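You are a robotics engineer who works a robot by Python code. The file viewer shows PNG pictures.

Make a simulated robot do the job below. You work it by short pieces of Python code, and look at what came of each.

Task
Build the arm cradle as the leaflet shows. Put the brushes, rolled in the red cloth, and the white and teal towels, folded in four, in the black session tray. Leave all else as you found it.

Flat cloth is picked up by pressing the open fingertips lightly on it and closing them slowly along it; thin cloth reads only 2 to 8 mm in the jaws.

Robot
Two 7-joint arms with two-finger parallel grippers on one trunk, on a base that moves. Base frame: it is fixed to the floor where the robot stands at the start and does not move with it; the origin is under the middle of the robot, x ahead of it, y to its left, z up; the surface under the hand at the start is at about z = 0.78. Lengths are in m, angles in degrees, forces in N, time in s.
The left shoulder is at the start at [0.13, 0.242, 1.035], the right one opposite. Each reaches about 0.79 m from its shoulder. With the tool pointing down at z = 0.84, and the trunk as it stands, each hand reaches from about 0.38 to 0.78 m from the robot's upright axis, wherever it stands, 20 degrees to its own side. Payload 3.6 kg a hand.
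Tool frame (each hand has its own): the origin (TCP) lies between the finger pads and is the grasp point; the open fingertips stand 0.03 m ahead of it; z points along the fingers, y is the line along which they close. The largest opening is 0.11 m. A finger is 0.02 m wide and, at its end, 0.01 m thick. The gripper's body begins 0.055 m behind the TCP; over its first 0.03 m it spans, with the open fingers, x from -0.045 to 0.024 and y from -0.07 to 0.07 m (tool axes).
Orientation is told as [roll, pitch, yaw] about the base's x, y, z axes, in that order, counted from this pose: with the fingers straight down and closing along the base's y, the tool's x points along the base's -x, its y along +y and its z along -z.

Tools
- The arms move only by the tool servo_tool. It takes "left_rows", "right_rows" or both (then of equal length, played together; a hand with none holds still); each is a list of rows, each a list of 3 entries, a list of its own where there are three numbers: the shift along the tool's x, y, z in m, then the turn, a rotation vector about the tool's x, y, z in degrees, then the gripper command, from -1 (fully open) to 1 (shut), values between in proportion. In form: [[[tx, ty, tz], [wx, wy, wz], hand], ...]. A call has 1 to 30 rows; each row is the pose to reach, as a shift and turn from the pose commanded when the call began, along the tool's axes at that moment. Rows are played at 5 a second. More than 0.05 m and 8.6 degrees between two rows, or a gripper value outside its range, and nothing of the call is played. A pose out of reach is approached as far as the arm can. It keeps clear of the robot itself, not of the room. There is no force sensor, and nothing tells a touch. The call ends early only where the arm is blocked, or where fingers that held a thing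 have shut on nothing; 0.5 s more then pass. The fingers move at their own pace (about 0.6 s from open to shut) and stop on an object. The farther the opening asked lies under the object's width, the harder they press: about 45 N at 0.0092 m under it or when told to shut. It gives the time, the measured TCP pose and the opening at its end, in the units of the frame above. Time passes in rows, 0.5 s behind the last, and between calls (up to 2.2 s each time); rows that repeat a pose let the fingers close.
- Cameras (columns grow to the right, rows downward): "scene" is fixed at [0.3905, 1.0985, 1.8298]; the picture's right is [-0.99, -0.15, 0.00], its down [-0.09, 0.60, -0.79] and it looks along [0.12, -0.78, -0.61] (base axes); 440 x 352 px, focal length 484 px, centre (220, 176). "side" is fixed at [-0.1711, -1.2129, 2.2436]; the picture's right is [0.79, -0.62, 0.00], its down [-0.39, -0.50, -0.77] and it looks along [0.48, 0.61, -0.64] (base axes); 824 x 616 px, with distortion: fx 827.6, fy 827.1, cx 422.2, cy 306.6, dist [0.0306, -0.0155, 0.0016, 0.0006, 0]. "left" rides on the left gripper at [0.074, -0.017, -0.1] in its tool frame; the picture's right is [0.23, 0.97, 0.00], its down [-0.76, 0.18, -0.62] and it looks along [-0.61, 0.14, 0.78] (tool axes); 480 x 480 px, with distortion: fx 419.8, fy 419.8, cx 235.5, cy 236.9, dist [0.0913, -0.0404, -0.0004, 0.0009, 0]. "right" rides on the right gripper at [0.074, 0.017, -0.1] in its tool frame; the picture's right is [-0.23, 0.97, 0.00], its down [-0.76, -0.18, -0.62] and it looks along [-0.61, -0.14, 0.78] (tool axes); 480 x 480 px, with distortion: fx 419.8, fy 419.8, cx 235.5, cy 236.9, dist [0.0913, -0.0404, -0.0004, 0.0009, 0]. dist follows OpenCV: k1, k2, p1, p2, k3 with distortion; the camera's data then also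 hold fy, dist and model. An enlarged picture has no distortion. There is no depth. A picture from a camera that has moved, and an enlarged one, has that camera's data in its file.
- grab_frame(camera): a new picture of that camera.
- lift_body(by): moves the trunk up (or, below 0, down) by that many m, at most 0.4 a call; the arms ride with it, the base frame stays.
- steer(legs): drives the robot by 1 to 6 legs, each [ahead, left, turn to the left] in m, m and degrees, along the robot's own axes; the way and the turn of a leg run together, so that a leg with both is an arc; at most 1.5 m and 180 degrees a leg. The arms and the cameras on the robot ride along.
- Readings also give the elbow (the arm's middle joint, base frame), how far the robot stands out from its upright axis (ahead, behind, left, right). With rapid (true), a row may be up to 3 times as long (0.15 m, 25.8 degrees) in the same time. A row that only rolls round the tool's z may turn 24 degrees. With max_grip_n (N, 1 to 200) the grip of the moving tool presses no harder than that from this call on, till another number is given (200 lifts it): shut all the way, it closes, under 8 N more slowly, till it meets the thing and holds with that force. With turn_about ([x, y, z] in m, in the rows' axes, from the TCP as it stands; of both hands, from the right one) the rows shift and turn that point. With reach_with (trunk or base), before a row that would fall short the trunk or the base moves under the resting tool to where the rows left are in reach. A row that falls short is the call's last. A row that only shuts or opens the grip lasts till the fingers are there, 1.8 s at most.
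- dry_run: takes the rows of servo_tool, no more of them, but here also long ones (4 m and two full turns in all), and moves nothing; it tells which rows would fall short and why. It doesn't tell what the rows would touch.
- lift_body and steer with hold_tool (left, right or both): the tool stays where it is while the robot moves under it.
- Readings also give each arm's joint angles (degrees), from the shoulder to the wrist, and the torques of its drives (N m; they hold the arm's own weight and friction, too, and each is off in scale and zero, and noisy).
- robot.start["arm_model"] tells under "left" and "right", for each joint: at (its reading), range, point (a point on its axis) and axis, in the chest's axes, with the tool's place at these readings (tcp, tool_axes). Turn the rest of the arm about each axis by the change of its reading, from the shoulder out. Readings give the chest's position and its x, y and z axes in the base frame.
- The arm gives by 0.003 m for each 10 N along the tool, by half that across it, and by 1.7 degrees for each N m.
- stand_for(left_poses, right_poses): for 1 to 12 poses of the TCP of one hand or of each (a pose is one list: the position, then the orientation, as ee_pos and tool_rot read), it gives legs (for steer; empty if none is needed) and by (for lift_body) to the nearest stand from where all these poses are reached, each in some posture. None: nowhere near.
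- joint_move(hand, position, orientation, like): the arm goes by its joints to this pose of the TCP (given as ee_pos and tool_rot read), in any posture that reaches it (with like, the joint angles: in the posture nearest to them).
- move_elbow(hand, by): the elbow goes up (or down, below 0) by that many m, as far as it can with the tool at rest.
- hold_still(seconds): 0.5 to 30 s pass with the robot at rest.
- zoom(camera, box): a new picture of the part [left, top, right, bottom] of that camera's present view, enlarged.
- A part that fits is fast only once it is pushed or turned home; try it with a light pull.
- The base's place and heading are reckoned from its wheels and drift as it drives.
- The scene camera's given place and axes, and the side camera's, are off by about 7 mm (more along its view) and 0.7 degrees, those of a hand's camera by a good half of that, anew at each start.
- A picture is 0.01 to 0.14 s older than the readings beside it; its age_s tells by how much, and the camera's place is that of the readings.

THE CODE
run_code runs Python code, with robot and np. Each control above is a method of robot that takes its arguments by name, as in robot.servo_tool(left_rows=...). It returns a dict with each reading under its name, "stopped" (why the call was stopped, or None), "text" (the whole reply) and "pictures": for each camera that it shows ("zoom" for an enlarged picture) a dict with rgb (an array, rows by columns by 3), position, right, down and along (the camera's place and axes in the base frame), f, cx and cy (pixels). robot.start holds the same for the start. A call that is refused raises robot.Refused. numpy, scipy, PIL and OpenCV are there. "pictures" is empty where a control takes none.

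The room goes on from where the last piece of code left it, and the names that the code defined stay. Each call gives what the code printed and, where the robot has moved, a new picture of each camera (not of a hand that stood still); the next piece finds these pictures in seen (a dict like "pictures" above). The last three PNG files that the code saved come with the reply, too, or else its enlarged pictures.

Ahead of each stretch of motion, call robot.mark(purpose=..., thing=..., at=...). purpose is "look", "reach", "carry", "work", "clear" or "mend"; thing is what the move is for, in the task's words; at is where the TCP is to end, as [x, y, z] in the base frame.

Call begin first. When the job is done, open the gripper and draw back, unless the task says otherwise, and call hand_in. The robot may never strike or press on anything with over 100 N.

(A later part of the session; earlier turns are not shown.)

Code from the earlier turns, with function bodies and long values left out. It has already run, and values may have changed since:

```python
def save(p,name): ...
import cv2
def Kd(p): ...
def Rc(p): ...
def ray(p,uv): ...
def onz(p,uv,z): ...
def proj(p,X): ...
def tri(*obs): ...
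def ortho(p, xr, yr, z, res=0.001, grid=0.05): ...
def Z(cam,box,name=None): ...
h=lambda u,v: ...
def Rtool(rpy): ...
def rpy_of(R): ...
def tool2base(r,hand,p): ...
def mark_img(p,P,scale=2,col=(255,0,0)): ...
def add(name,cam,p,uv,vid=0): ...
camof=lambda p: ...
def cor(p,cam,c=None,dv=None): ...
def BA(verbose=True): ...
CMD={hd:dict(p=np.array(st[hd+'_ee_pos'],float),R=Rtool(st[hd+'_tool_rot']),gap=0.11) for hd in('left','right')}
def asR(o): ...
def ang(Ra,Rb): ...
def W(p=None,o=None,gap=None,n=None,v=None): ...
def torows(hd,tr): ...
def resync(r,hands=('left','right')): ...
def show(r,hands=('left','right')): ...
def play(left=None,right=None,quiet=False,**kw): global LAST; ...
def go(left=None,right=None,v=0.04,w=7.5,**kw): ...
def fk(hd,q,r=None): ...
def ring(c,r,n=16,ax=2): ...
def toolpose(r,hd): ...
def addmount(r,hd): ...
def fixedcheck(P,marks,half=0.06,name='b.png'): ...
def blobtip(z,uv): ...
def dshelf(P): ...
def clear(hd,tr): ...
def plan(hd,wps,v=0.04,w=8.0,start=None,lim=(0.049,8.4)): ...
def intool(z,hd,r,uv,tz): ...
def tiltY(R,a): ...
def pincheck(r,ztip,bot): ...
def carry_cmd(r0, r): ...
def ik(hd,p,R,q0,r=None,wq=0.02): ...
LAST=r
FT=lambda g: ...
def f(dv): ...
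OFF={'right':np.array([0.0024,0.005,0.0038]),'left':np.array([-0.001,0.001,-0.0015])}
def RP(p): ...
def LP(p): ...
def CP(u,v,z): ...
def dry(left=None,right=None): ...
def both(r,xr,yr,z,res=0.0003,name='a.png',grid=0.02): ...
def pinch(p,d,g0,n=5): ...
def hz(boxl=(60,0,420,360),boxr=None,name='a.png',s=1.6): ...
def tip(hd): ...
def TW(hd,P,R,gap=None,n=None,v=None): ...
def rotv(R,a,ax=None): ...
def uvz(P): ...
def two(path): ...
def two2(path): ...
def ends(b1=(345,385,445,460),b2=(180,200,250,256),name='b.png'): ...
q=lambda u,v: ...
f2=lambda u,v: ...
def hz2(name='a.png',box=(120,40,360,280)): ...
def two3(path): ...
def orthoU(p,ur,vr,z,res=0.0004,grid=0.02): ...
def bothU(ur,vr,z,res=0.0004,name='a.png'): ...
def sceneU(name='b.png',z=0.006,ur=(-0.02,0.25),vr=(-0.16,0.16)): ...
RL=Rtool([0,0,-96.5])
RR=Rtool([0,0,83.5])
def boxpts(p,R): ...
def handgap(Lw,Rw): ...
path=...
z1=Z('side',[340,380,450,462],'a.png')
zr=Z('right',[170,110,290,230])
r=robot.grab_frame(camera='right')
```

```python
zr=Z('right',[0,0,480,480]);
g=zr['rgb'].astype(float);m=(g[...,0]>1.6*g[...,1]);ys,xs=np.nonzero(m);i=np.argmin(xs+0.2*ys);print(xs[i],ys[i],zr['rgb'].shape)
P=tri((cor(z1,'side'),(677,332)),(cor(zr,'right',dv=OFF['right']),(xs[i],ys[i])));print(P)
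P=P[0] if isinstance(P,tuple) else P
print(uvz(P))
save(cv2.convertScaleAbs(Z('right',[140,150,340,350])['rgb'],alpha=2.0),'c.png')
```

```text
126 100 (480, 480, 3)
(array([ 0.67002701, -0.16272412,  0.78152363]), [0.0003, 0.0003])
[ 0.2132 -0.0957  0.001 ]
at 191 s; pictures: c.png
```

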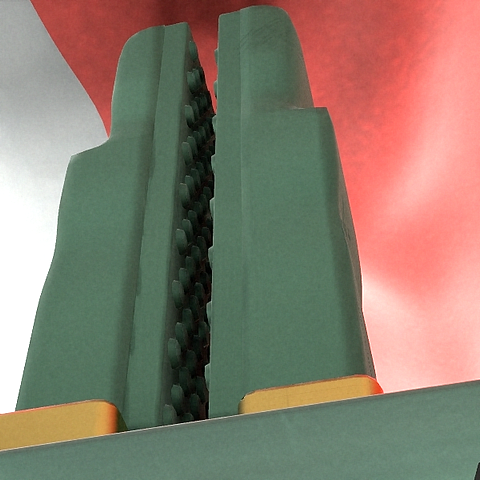

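```python
robot.mark(purpose='mend',thing='red cloth',at=TW('right',CP(0.173,-0.067,0.0005),RR)['p'].round(3).tolist())
Rw=[TW('right',CP(0.187,-0.067,0.018),RR,0.03,2),TW('right',CP(0.188,-0.067,0.007),RR,0.03,2),TW('right',CP(0.188,-0.067,0.0005),RR,0.03,2),TW('right',CP(0.179,-0.067,0.0005),RR,0.012,6),TW('right',CP(0.174,-0.067,0.0005),RR,0.0,1),TW('right',CP(0.174,-0.067,0.0005),RR,0.0,2)]
r=go(None,Rw)
zl,zr=hz2('a.png')
```

```text
right pos [0.6343, -0.1346, 0.8087] err mm [0.  0.2 1. ] rot [0.0, -0.1, 83.7] gap 0.0 
   q [99.2, 29.9, -113.3, 99.6, 106.1, -78.4, 9.8] tq [13.2, 1.18, 7.25, -0.49, -0.16, -0.02, 0.13] elb [0.522, -0.374, 1.1167]
t 194.6 chest [0.2196, -0.0002, 1.1413] base [0.1508, 0.001, 0.3] stopped None
at 195 s; pictures: scene, right, side, a.png
```

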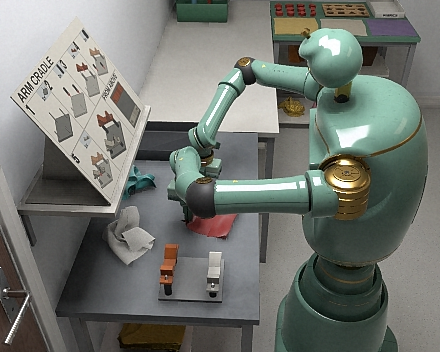

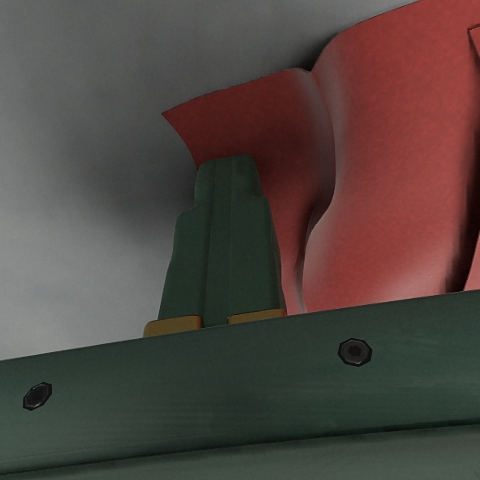

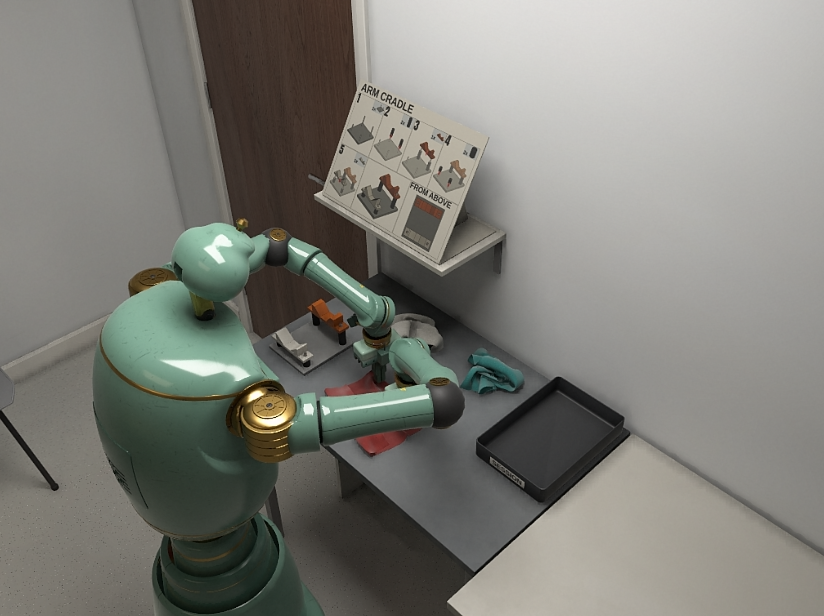

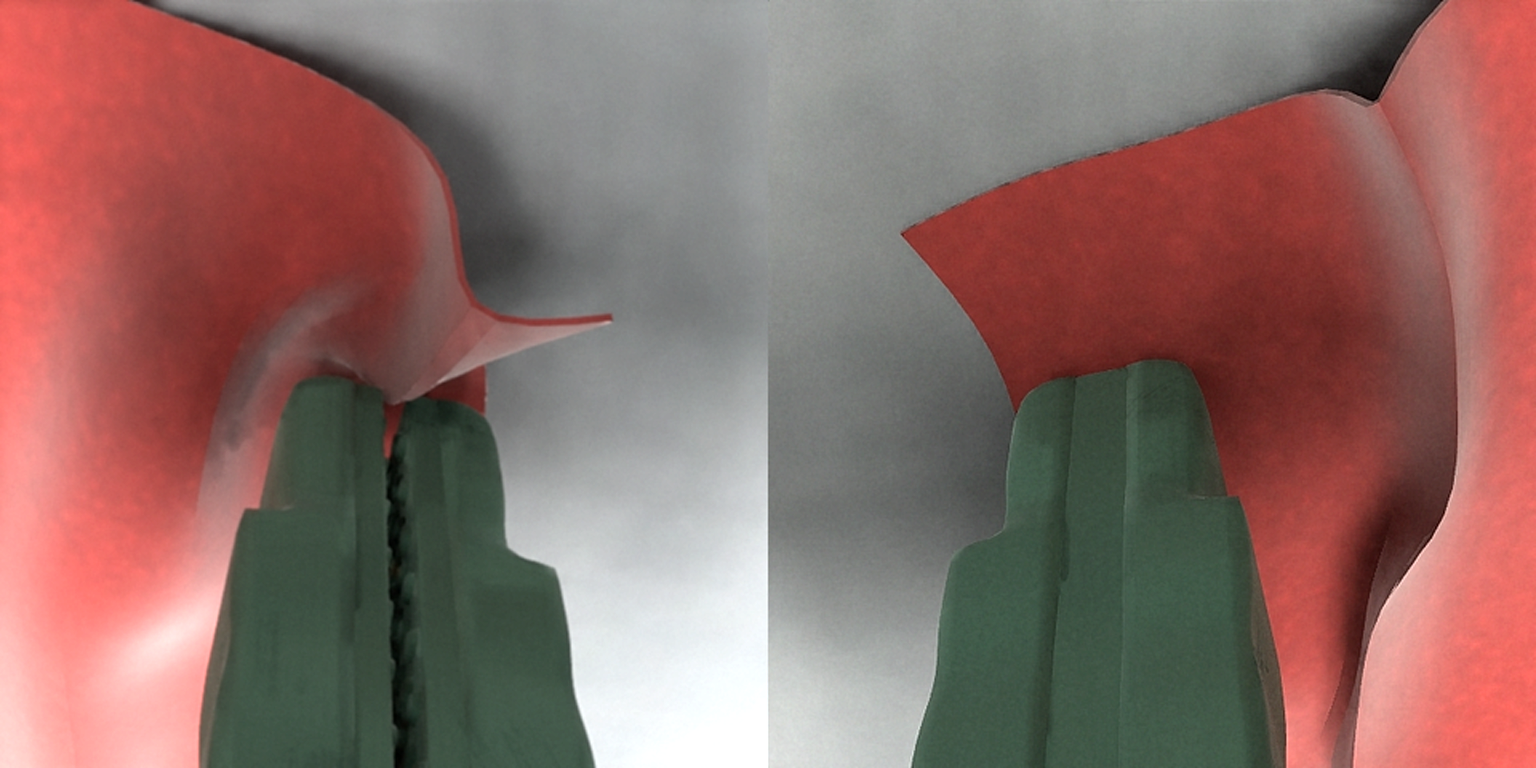

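```python
robot.mark(purpose='mend',thing='red cloth',at=TW('right',CP(0.174,-0.067,0.0),RR)['p'].round(3).tolist())
R1=rotv(RR,-0.8)
Rw=[TW('right',CP(0.180,-0.067,0.0008),RR,0.012,1),TW('right',CP(0.188,-0.067,0.0008),RR,0.03,3),TW('right',CP(0.188,-0.067,-0.002),R1,0.03,2),TW('right',CP(0.180,-0.067,-0.002),R1,0.013,6)]
r=go(None,Rw)
zl,zr=hz2('a.png')
```

```text
right pos [0.6407, -0.1352, 0.8085] err mm [0.9 0.2 3.3] rot [-0.9, 0.0, 83.8] gap 0.0119 
   q [98.9, 29.7, -112.9, 98.6, 105.5, -78.4, 9.2] tq [10.56, 0.88, 5.11, -0.25, -0.04, 0.06, 0.15] elb [0.5221, -0.373, 1.116]
t 197.3 chest [0.2193, -0.0001, 1.1414] base [0.1508, 0.001, 0.3] stopped None
at 197 s; pictures: scene, right, side, a.png
```

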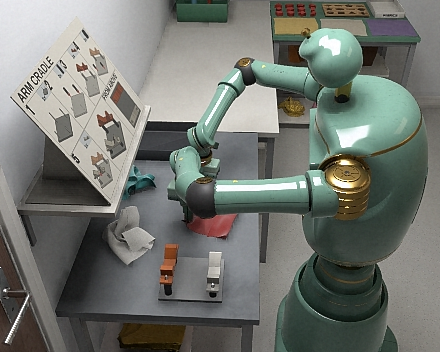

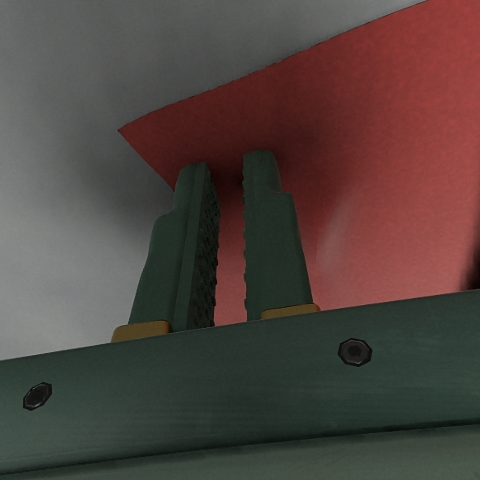

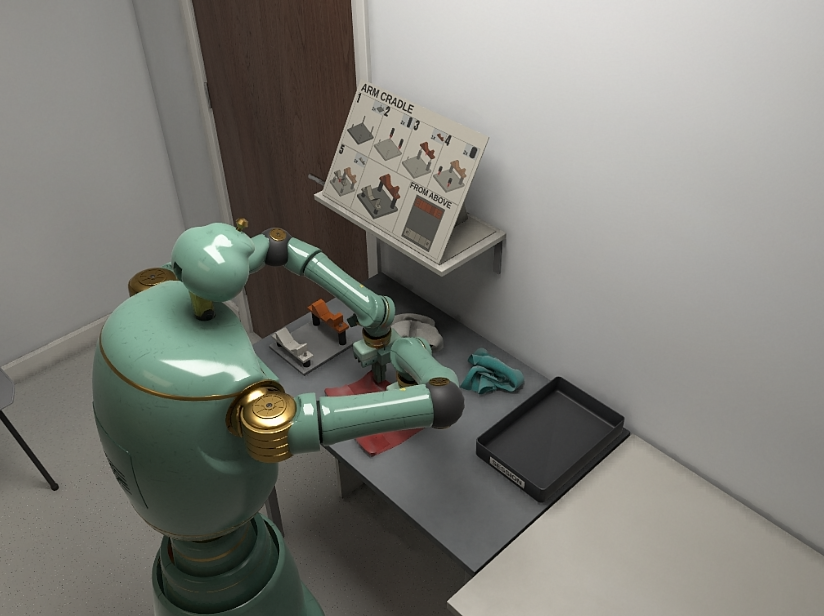

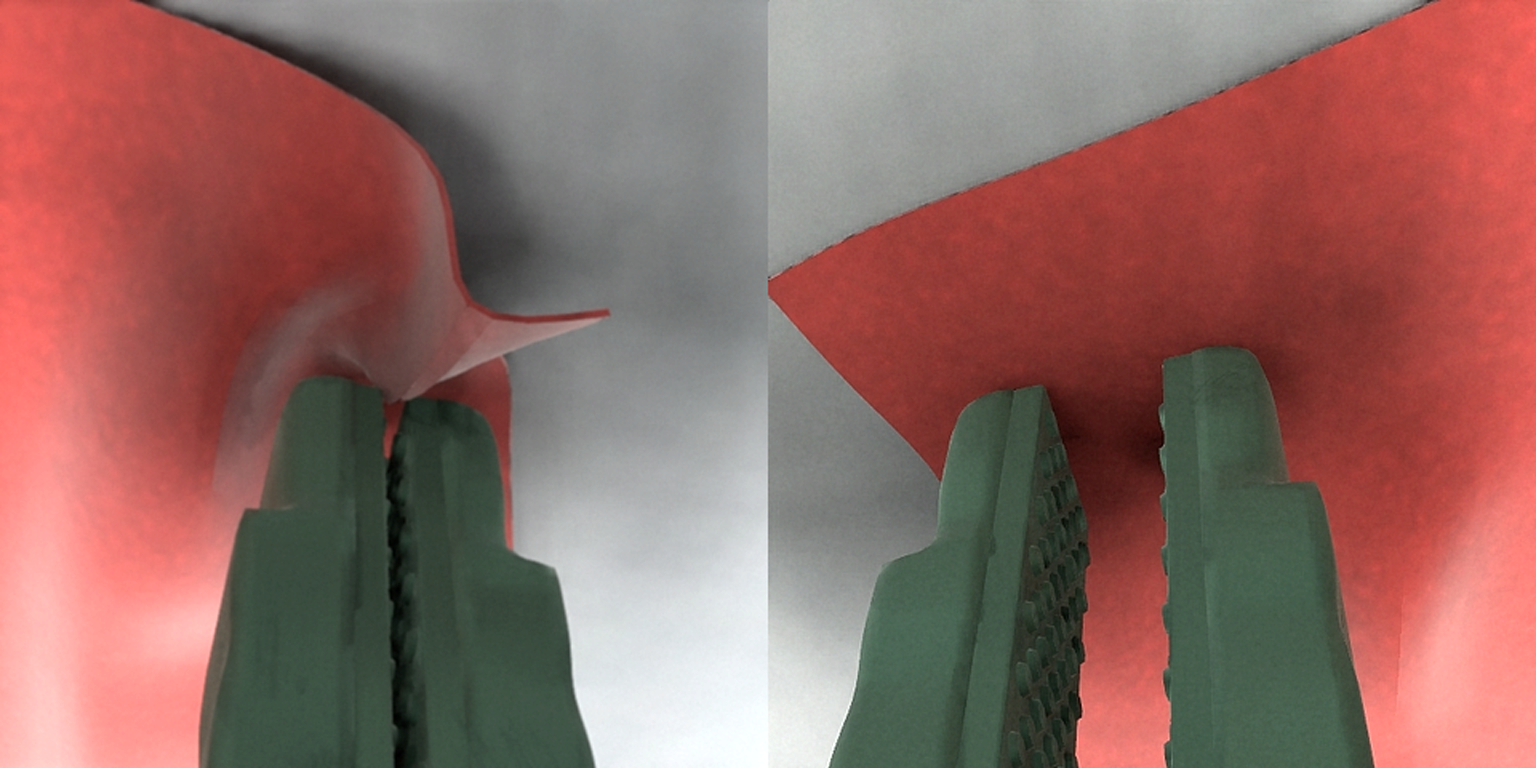

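```python
zl,zr=bothU((0.08,0.24),(-0.14,0.16),0.002,0.0004,'a.png')
z1,z2=sceneU('c.png')
```

```text
at 197 s; pictures: a.png, c.png
```

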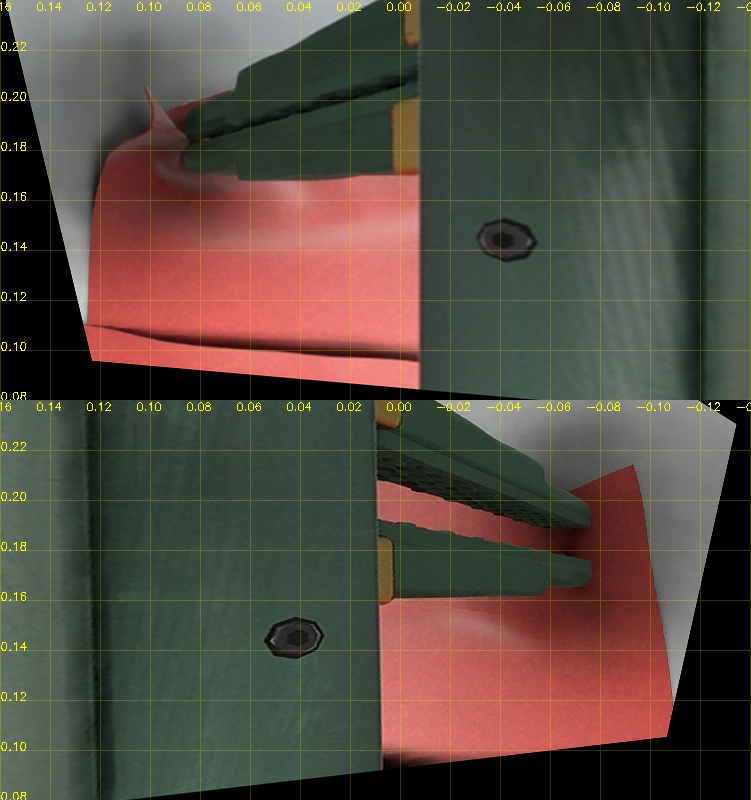

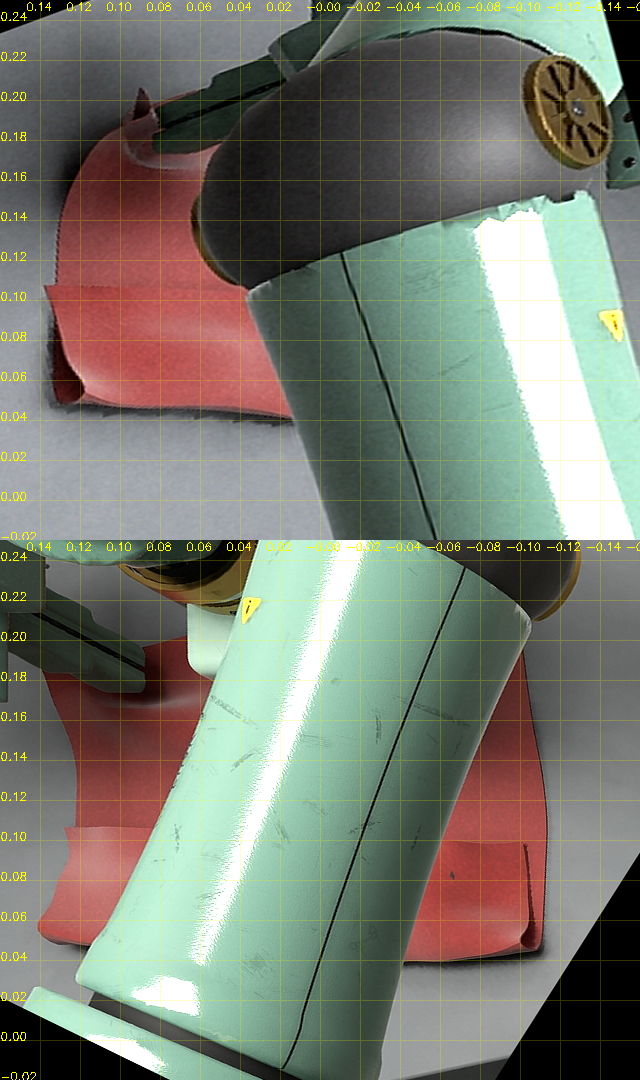

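```python
robot.mark(purpose='mend',thing='red cloth',at=TW('right',CP(0.165,-0.066,0.0),RR)['p'].round(3).tolist())
R1=rotv(RR,0.3)
Rw=[TW('right',CP(0.180,-0.067,0.008),RR,0.013,2),TW('right',CP(0.186,-0.066,0.008),R1,0.046,2),TW('right',CP(0.186,-0.066,-0.001),R1,0.046,2),TW('right',CP(0.171,-0.066,-0.001),R1,0.014,8)]
r=go(None,Rw)
zl,zr=hz2('a.png')
```

```text
right pos [0.6322, -0.1325, 0.8085] err mm [0.6 1.  2.3] rot [0.1, 0.2, 83.4] gap 0.0145 
   q [99.0, 29.6, -113.1, 99.7, 106.2, -79.0, 10.7] tq [11.2, 1.11, 5.79, -0.33, 0.0, 0.14, 0.13] elb [0.5221, -0.373, 1.116]
t 200.4 chest [0.2194, -0.0002, 1.1414] base [0.1508, 0.001, 0.3] stopped None
at 201 s; pictures: scene, right, side, a.png
```

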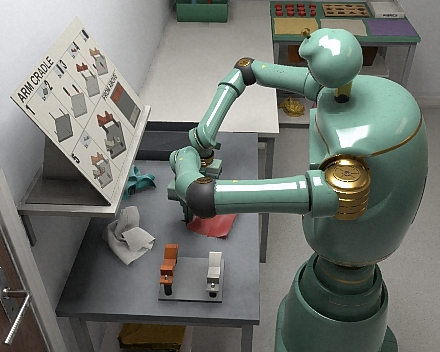

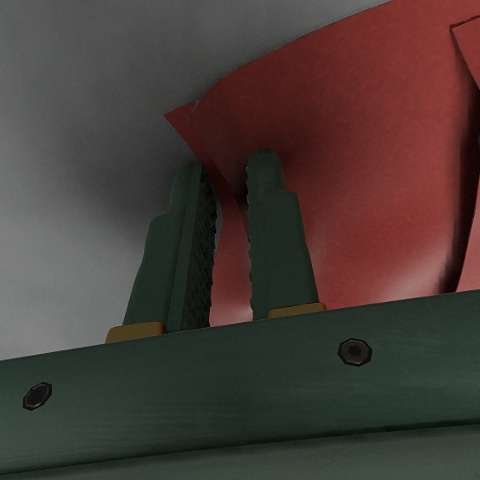

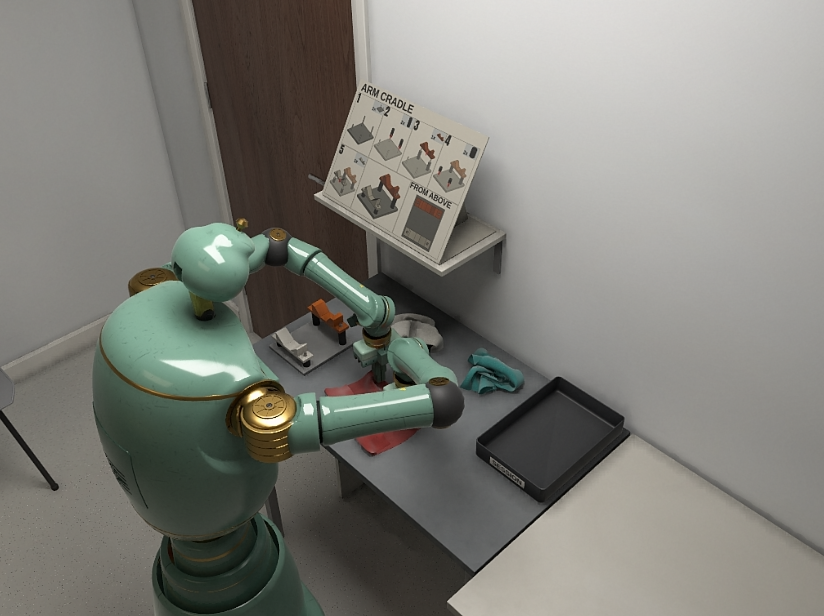

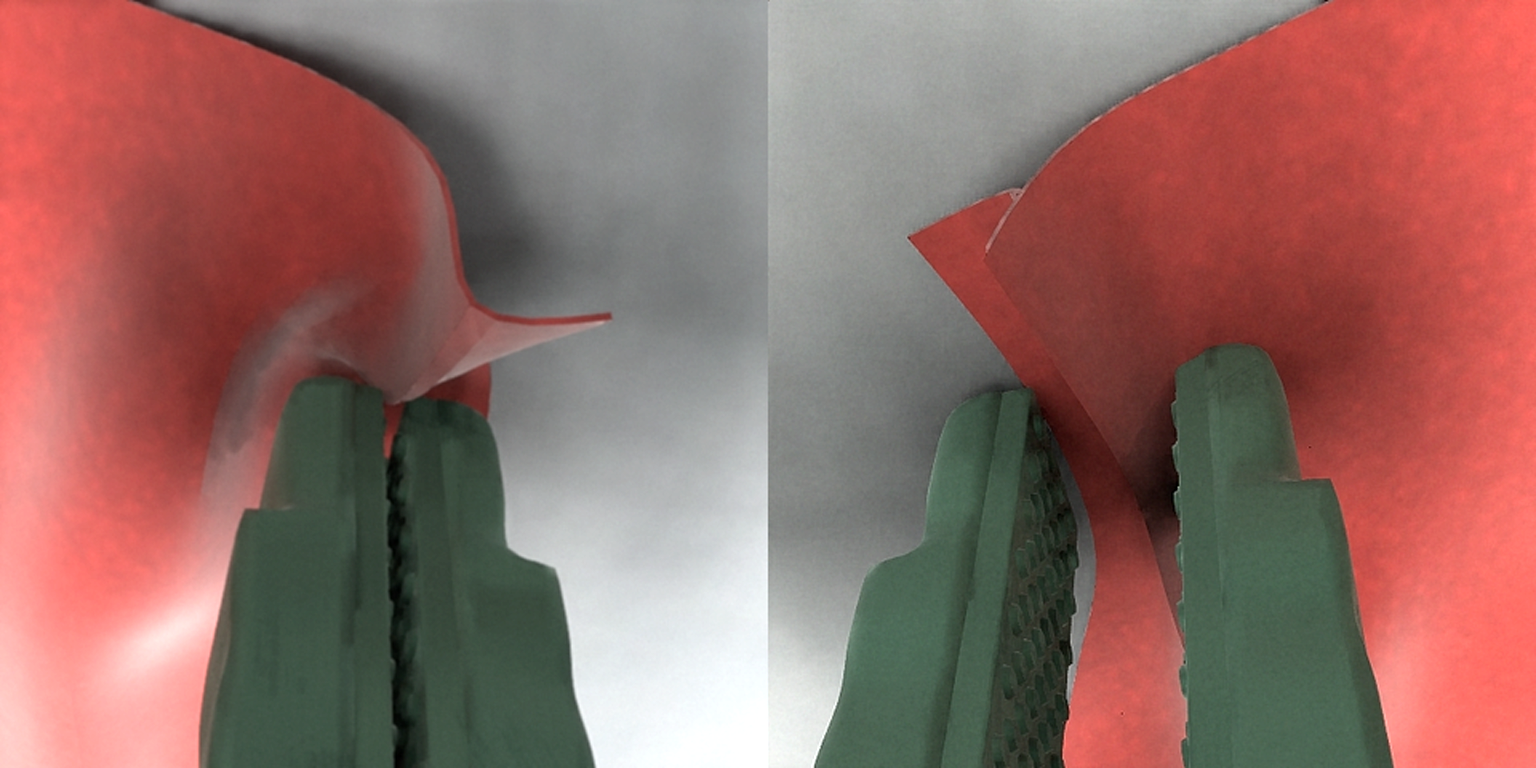

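```python
r=go(None,[TW('right',CP(0.165,-0.066,0.0),RR,0.0,1),TW('right',CP(0.165,-0.066,0.0),RR,0.0,2)])
robot.mark(purpose='work',thing='red cloth',at=TW('left',CP(0.026,0.085,0.008),rotv(RL,-28))['p'].round(3).tolist())
def two4(path):
    return dict(left=[TW('left',CP(uL,vl,zL),rotv(RL,a),g,n) for uL,zL,uR,zR,vl,vr,a,g,n in path],right=[TW('right',CP(uR,vr,zR),rotv(RR,a),g,n) for uL,zL,uR,zR,vl,vr,a,g,n in path])
p1=[(0.172,0.032,0.158,0.024,0.085,-0.066,0,0,2),(0.146,0.062,0.135,0.051,0.085,-0.066,-4,0,3),(0.092,0.083,0.092,0.068,0.085,-0.067,-12,0,4)]
p2=[(0.045,0.066,0.054,0.056,0.085,-0.067,-22,0,4),(0.024,0.034,0.038,0.032,0.085,-0.067,-28,0,3)]
d=dry(**two4(p1+p2))
if LAST['right_finger_gap']>0.0006 or r['right_finger_gap']>0.0006:
    r=go(**two4(p1)); hz((0,0,480,480),name='a.png',s=1.2); z1,z2=sceneU('c.png')
```

```text
right pos [0.6258, -0.1318, 0.8085] err mm [0.3 1.  1.3] rot [-0.2, 0.2, 83.4] gap 0.0017 
   q [99.2, 30.0, -113.4, 101.5, 105.2, -78.8, 12.3] tq [12.19, 0.86, 6.62, -0.47, 0.03, 0.04, 0.1] elb [0.5219, -0.3749, 1.117]
t 201.3 chest [0.2195, -0.0002, 1.1413] base [0.1508, 0.001, 0.3] stopped None
left hand would fall short: row 5 (row 5: the arm would meet the robot's body; short by 0.006 m and 1.0 degrees; the last pose is in reach with the trunk moved by 0.05 m; with reach_with the robot looks for a place from which the rows are in reach)
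left pos [0.5625, 0.0306, 0.8944] err mm [-0.3  0.4  0.1] rot [11.9, -0.1, -96.4] gap 0.0012 
   q [110.5, 17.1, -110.4, 118.8, 101.7, -84.8, 32.3] tq [12.48, -0.23, 7.46, -1.01, -0.08, -0.14, 0.05] elb [0.5418, 0.3071, 1.178]
right pos [0.5466, -0.1245, 0.8745] err mm [-0.   0.3 -0. ] rot [-11.7, 0.0, 83.5] gap 0.0017 
   q [111.3, 32.3, -117.4, 130.4, 94.5, -84.3, 42.7] tq [10.92, 0.66, 7.1, -0.99, -0.43, -0.15, 0.13] elb [0.5141, -0.3869, 1.1741]
t 203.9 chest [0.2195, -0.0002, 1.1412] base [0.1508, 0.001, 0.3] stopped None
at 204 s; pictures: scene, right, left, side, a.png, c.png
```

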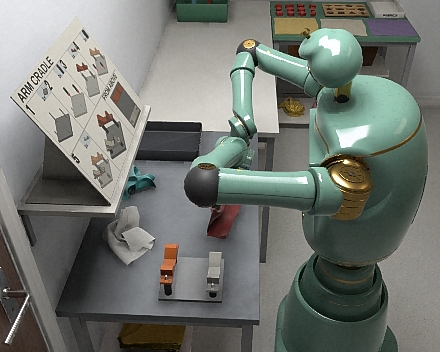

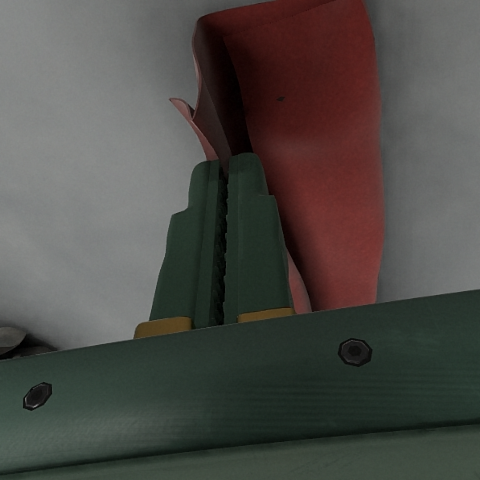

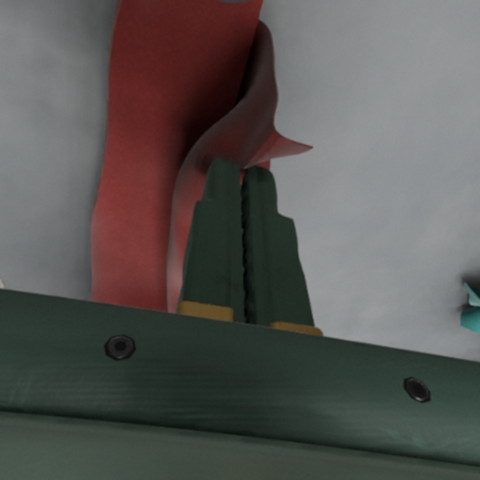

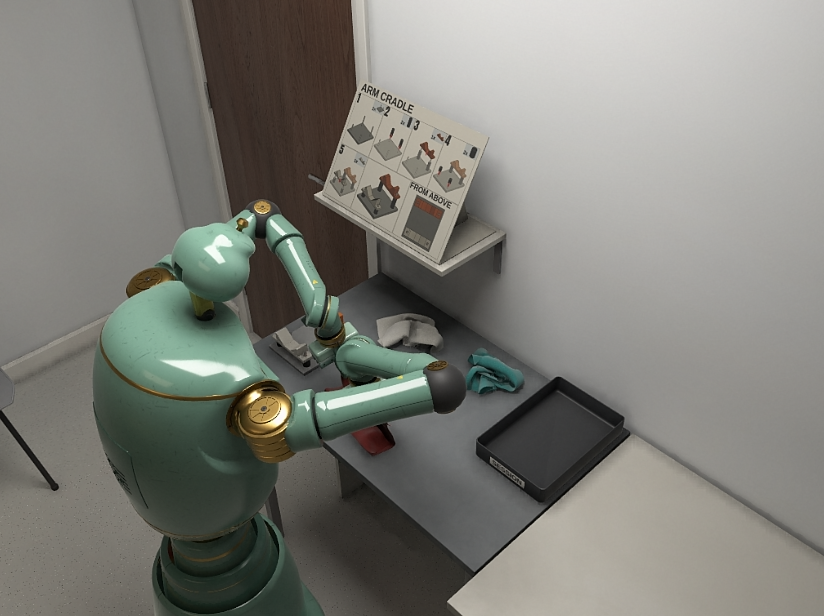

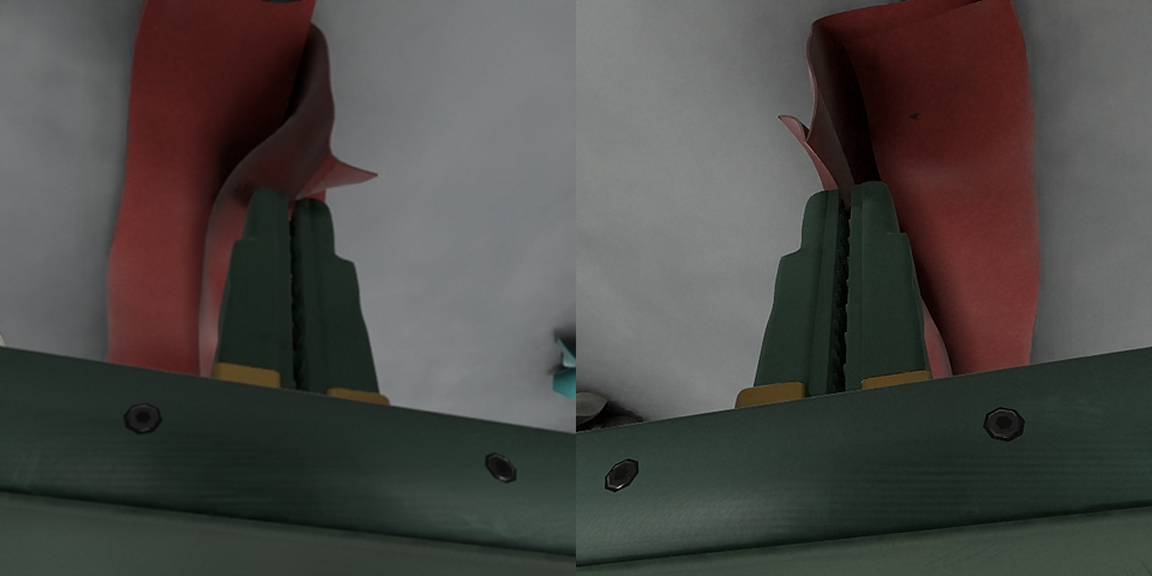

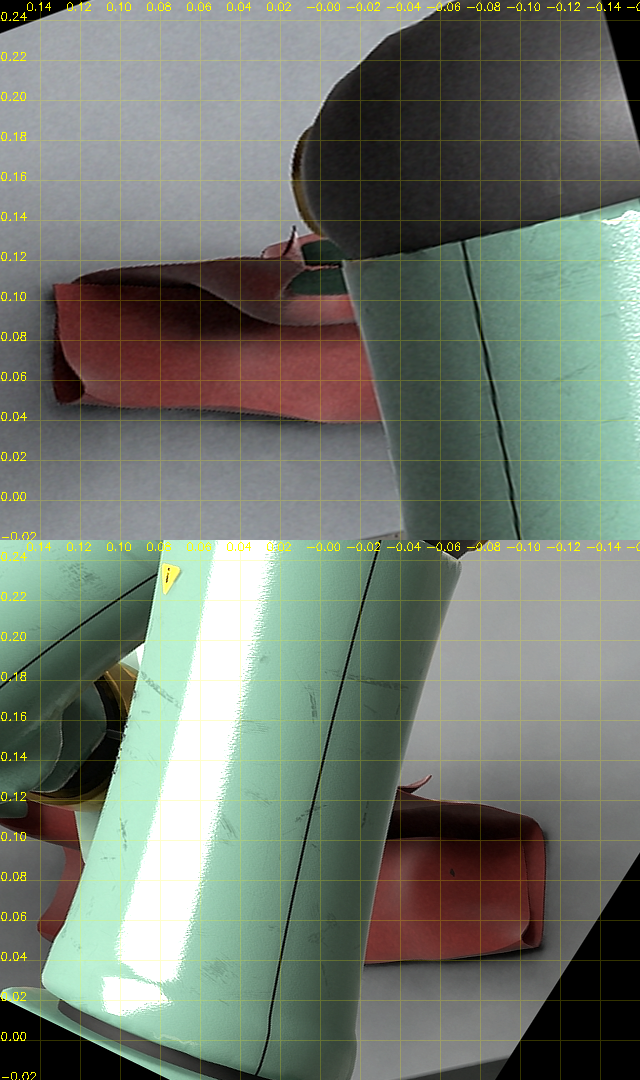

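```python
p2=[(0.046,0.070,0.056,0.059,0.085,-0.067,-17,0,4),(0.018,0.038,0.034,0.036,0.085,-0.067,-20,0,4)]
d=dry(**two4(p2+[(0.016,0.012,0.030,0.016,0.085,-0.067,-20,0,2)]))
if 'every row' in d['text']:
    r=go(**two4(p2)); hz((0,0,480,480),name='a.png',s=1.2); z1,z2=sceneU('c.png',z=0.012,ur=(-0.03,0.16))
```

```text
every row is in reach
left pos [0.4847, 0.0391, 0.8482] err mm [-0.6  0.   0. ] rot [19.8, -0.1, -96.6] gap 0.0012 
   q [106.6, 10.4, -119.8, 134.1, 82.3, -91.2, 62.3] tq [10.46, -0.04, 6.22, -0.06, -0.14, -0.24, 0.06] elb [0.5499, 0.2731, 1.1529]
right pos [0.4846, -0.1171, 0.8416] err mm [-0.4  0.7  0.2] rot [-20.0, 0.0, 83.6] gap 0.0017 
   q [106.2, 23.3, -125.1, 141.7, 78.6, -95.2, 72.0] tq [10.18, 1.09, 6.26, 0.52, -0.39, -0.23, 0.09] elb [0.535, -0.3431, 1.147]
t 206.0 chest [0.2196, -0.0004, 1.1412] base [0.1508, 0.001, 0.3] stopped None
at 206 s; pictures: scene, right, left, side, a.png, c.png
```

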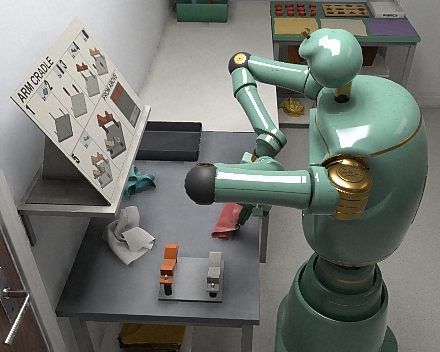

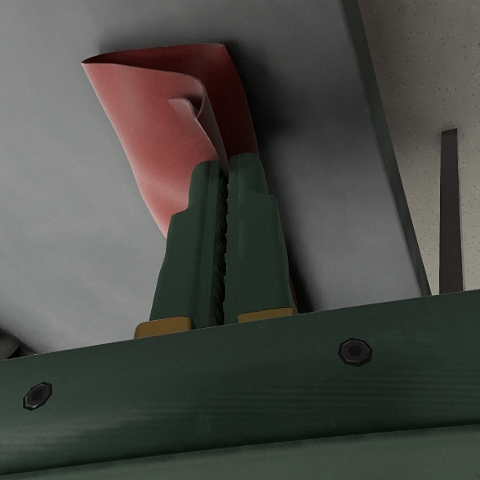

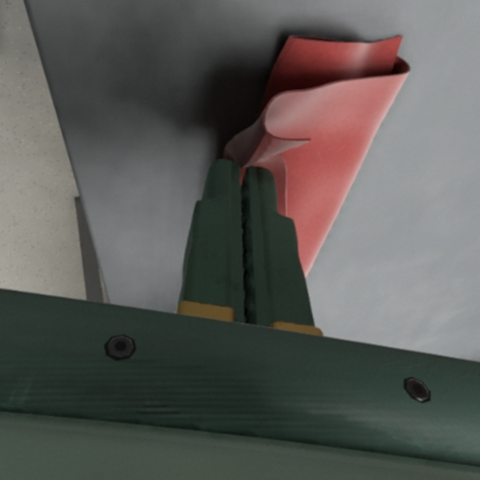

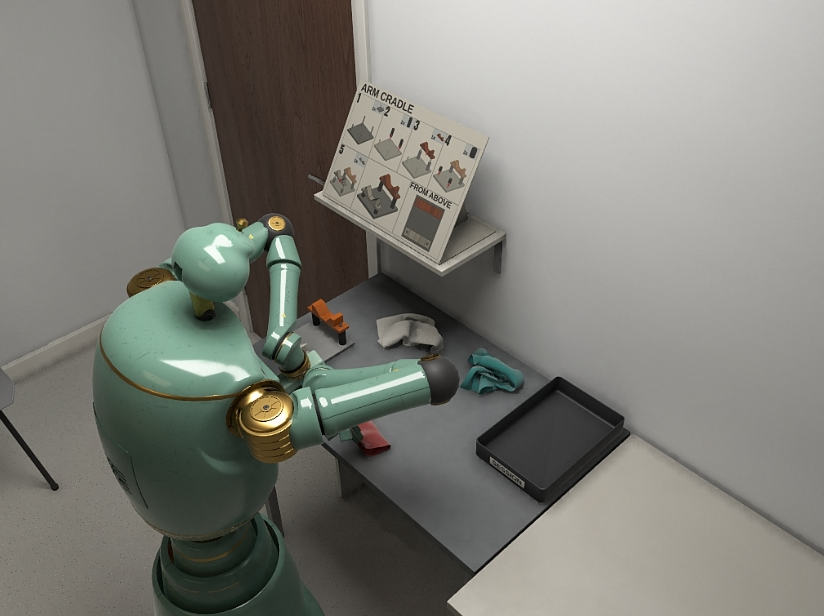

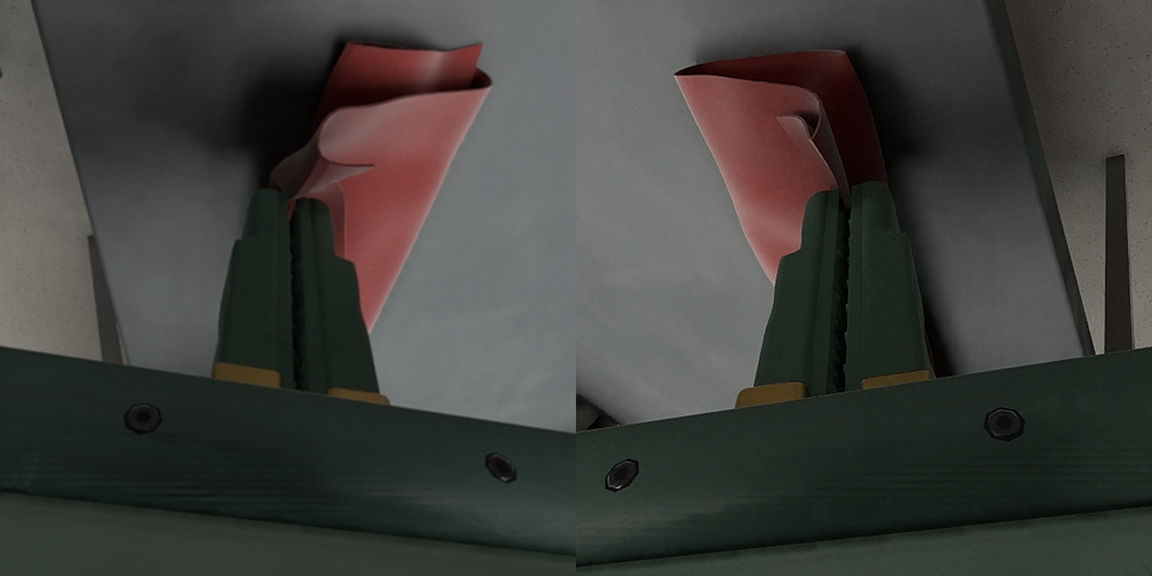

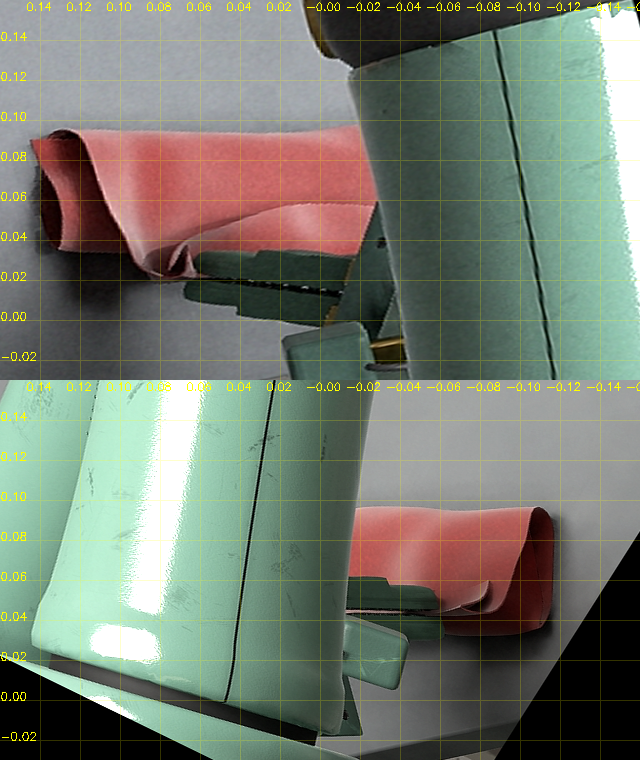

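```python
p3=[(0.013,0.020,0.027,0.023,0.085,-0.067,-20,0,2),(0.011,0.007,0.022,0.009,0.085,-0.067,-20,0,2)]
p4=[(0.004,0.005,0.015,0.007,0.085,-0.067,-20,0.014,2),(-0.006,0.008,0.004,0.009,0.085,-0.067,-18,0.024,2),(-0.010,0.022,-0.002,0.022,0.085,-0.067,-12,0.024,2),(-0.002,0.05,0.002,0.05,0.085,-0.067,-4,0.024,2)]
d=dry(**two4(p3+p4))
if 'every row' in d['text']:
    r=go(**two4(p3))
    robot.mark(purpose='clear',thing='red cloth',at=TW('left',CP(-0.002,0.085,0.05),rotv(RL,-4))['p'].round(3).tolist())
    r=go(**two4(p4)); hz((0,0,480,480),name='a.png',s=1.2); z1,z2=sceneU('c.png',z=0.012,ur=(-0.03,0.16))
```

```text
every row is in reach
left pos [0.4785, 0.0402, 0.8173] err mm [0.1 0.3 0.1] rot [19.9, 0.0, -96.6] gap 0.0012 
   q [101.9, 9.2, -123.3, 132.2, 76.7, -91.6, 64.2] tq [10.42, -0.37, 6.08, 0.73, -0.15, -0.25, 0.12] elb [0.5511, 0.2669, 1.1259]
right pos [0.4731, -0.1167, 0.8147] err mm [ 0.  -0.3  0.3] rot [-20.0, 0.0, 83.6] gap 0.0017 
   q [101.4, 21.5, -128.1, 140.4, 73.5, -96.7, 75.4] tq [9.78, 1.04, 5.44, 1.19, -0.47, -0.21, 0.07] elb [0.5367, -0.3349, 1.1209]
t 207.2 chest [0.2196, -0.0003, 1.1412] base [0.1508, 0.001, 0.3] stopped None
left pos [0.4741, 0.0404, 0.8627] err mm [ 0.5 -0.   0.8] rot [4.1, 0.1, -96.5] gap 0.0244 
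   q [112.2, 12.7, -117.9, 129.3, 99.6, -76.6, 42.6] tq [11.08, 0.46, 6.3, -0.5, -0.04, -0.07, 0.16] elb [0.5449, 0.285, 1.1849]
right pos [0.4616, -0.115, 0.8571] err mm [ 0.3  0.1 -0. ] rot [-4.2, 0.0, 83.7] gap 0.0238 
   q [108.2, 28.5, -119.4, 139.9, 94.0, -84.0, 54.7] tq [10.07, 0.05, 6.23, 0.24, -0.32, -0.1, 0.15] elb [0.5241, -0.3688, 1.1591]
t 209.9 chest [0.2195, -0.0002, 1.1415] base [0.1508, 0.001, 0.3] stopped None
at 210 s; pictures: scene, right, left, side, a.png, c.png
```

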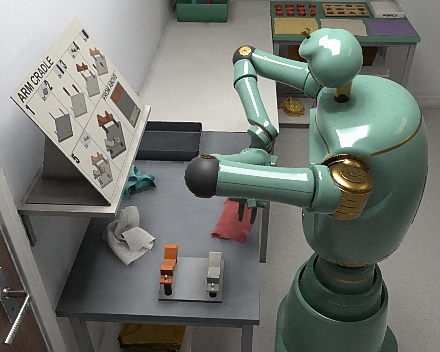

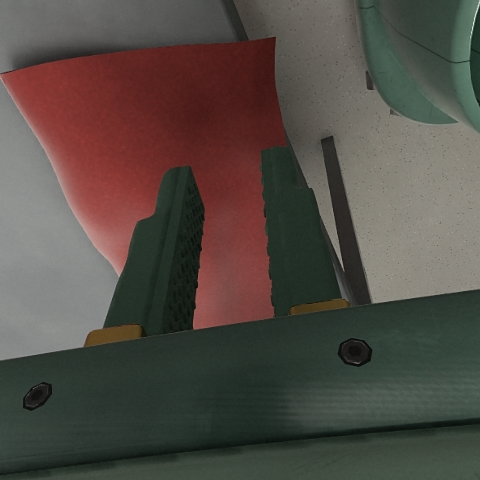

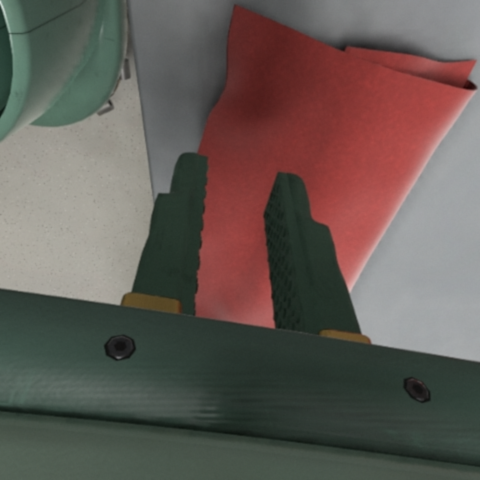

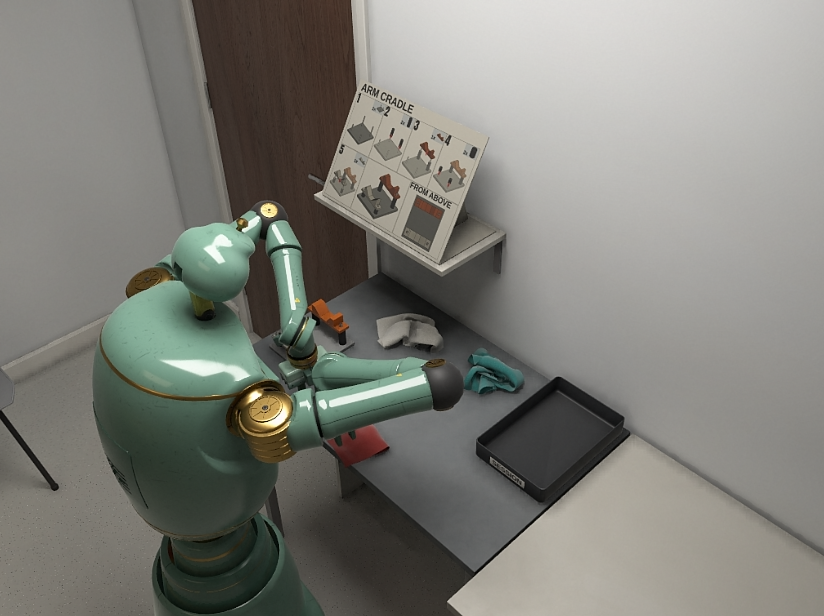

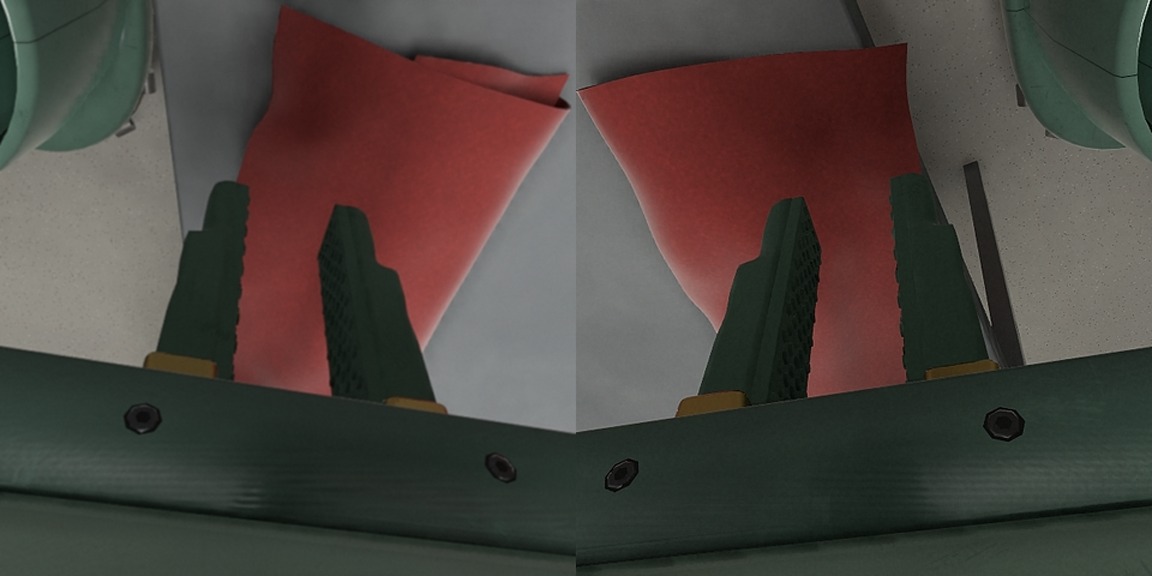

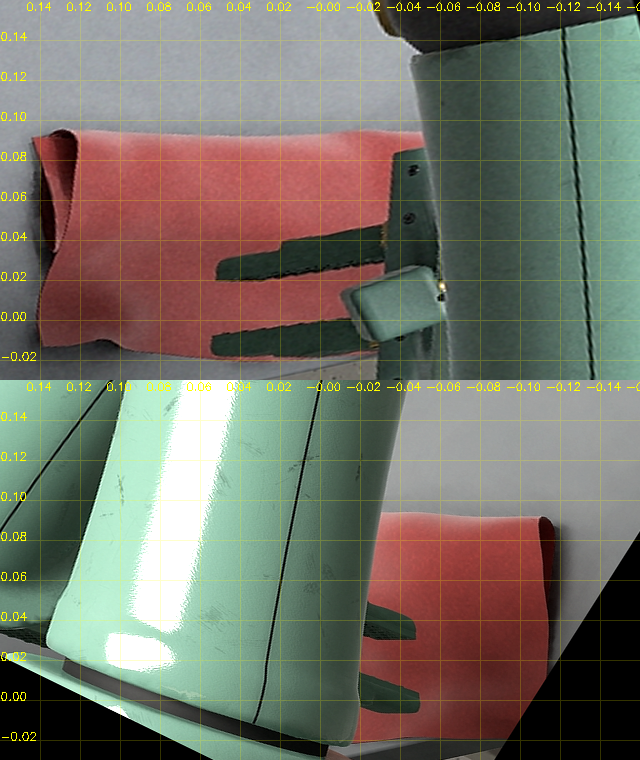

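```python
zt=Z('side',[460,365,640,510],'a.png');zs=Z('scene',[110,105,220,175],'b.png')
save(np.hstack([ortho(cor(zt,'side'),(0.66,1.04),(-0.54,-0.22),0.83,0.0007),ortho(cor(zt,'side'),(0.66,1.04),(-0.54,-0.22),0.784,0.0007)]),'c.png')
```

```text
at 210 s; pictures: a.png, b.png, c.png
```

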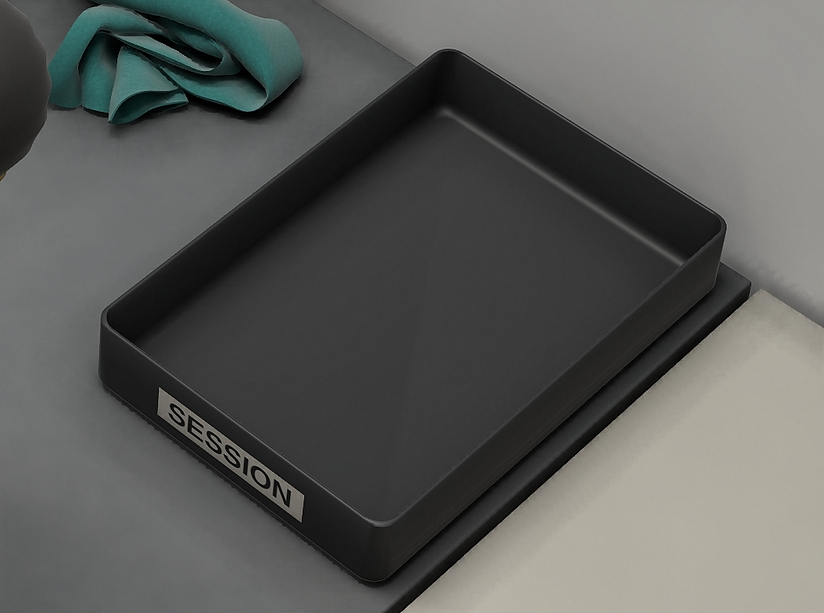

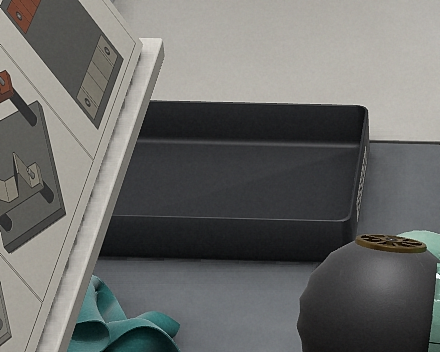

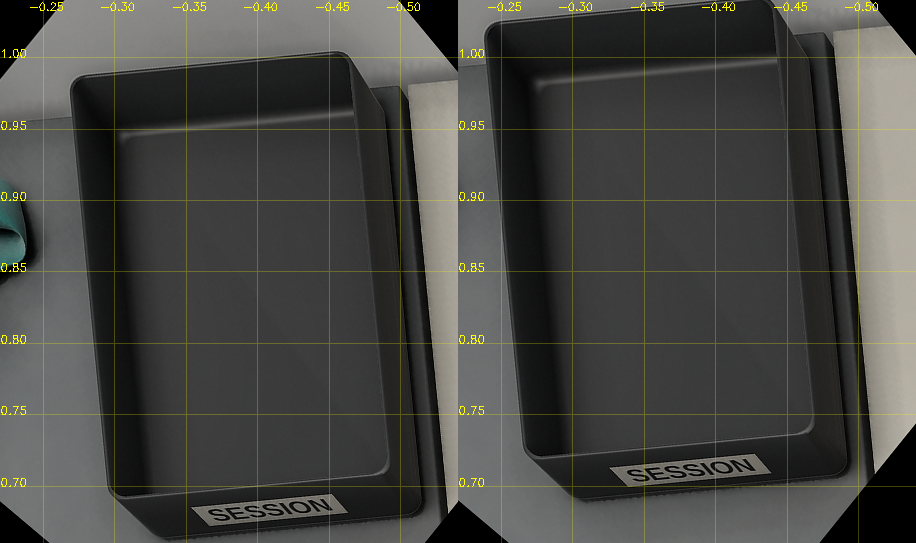

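```python
zw1=Z('side',[365,295,455,363],'a.png');zw2=Z('scene',[95,200,165,270]);zt2=Z('scene',[105,150,175,206]);zt1=Z('side',[452,338,532,402],'c.png')
save(np.hstack([cv2.resize(zw2['rgb'],(700,700),interpolation=cv2.INTER_CUBIC),cv2.resize(zt2['rgb'],(875,700),interpolation=cv2.INTER_CUBIC)]),'b.png')
print(zw2['rgb'].shape,zt2['rgb'].shape,zw1['rgb'].shape,zt1['rgb'].shape)
```

```text
(352, 440, 3) (352, 440, 3) (613, 824, 3) (613, 824, 3)
at 210 s; pictures: a.png, c.png, b.png
```

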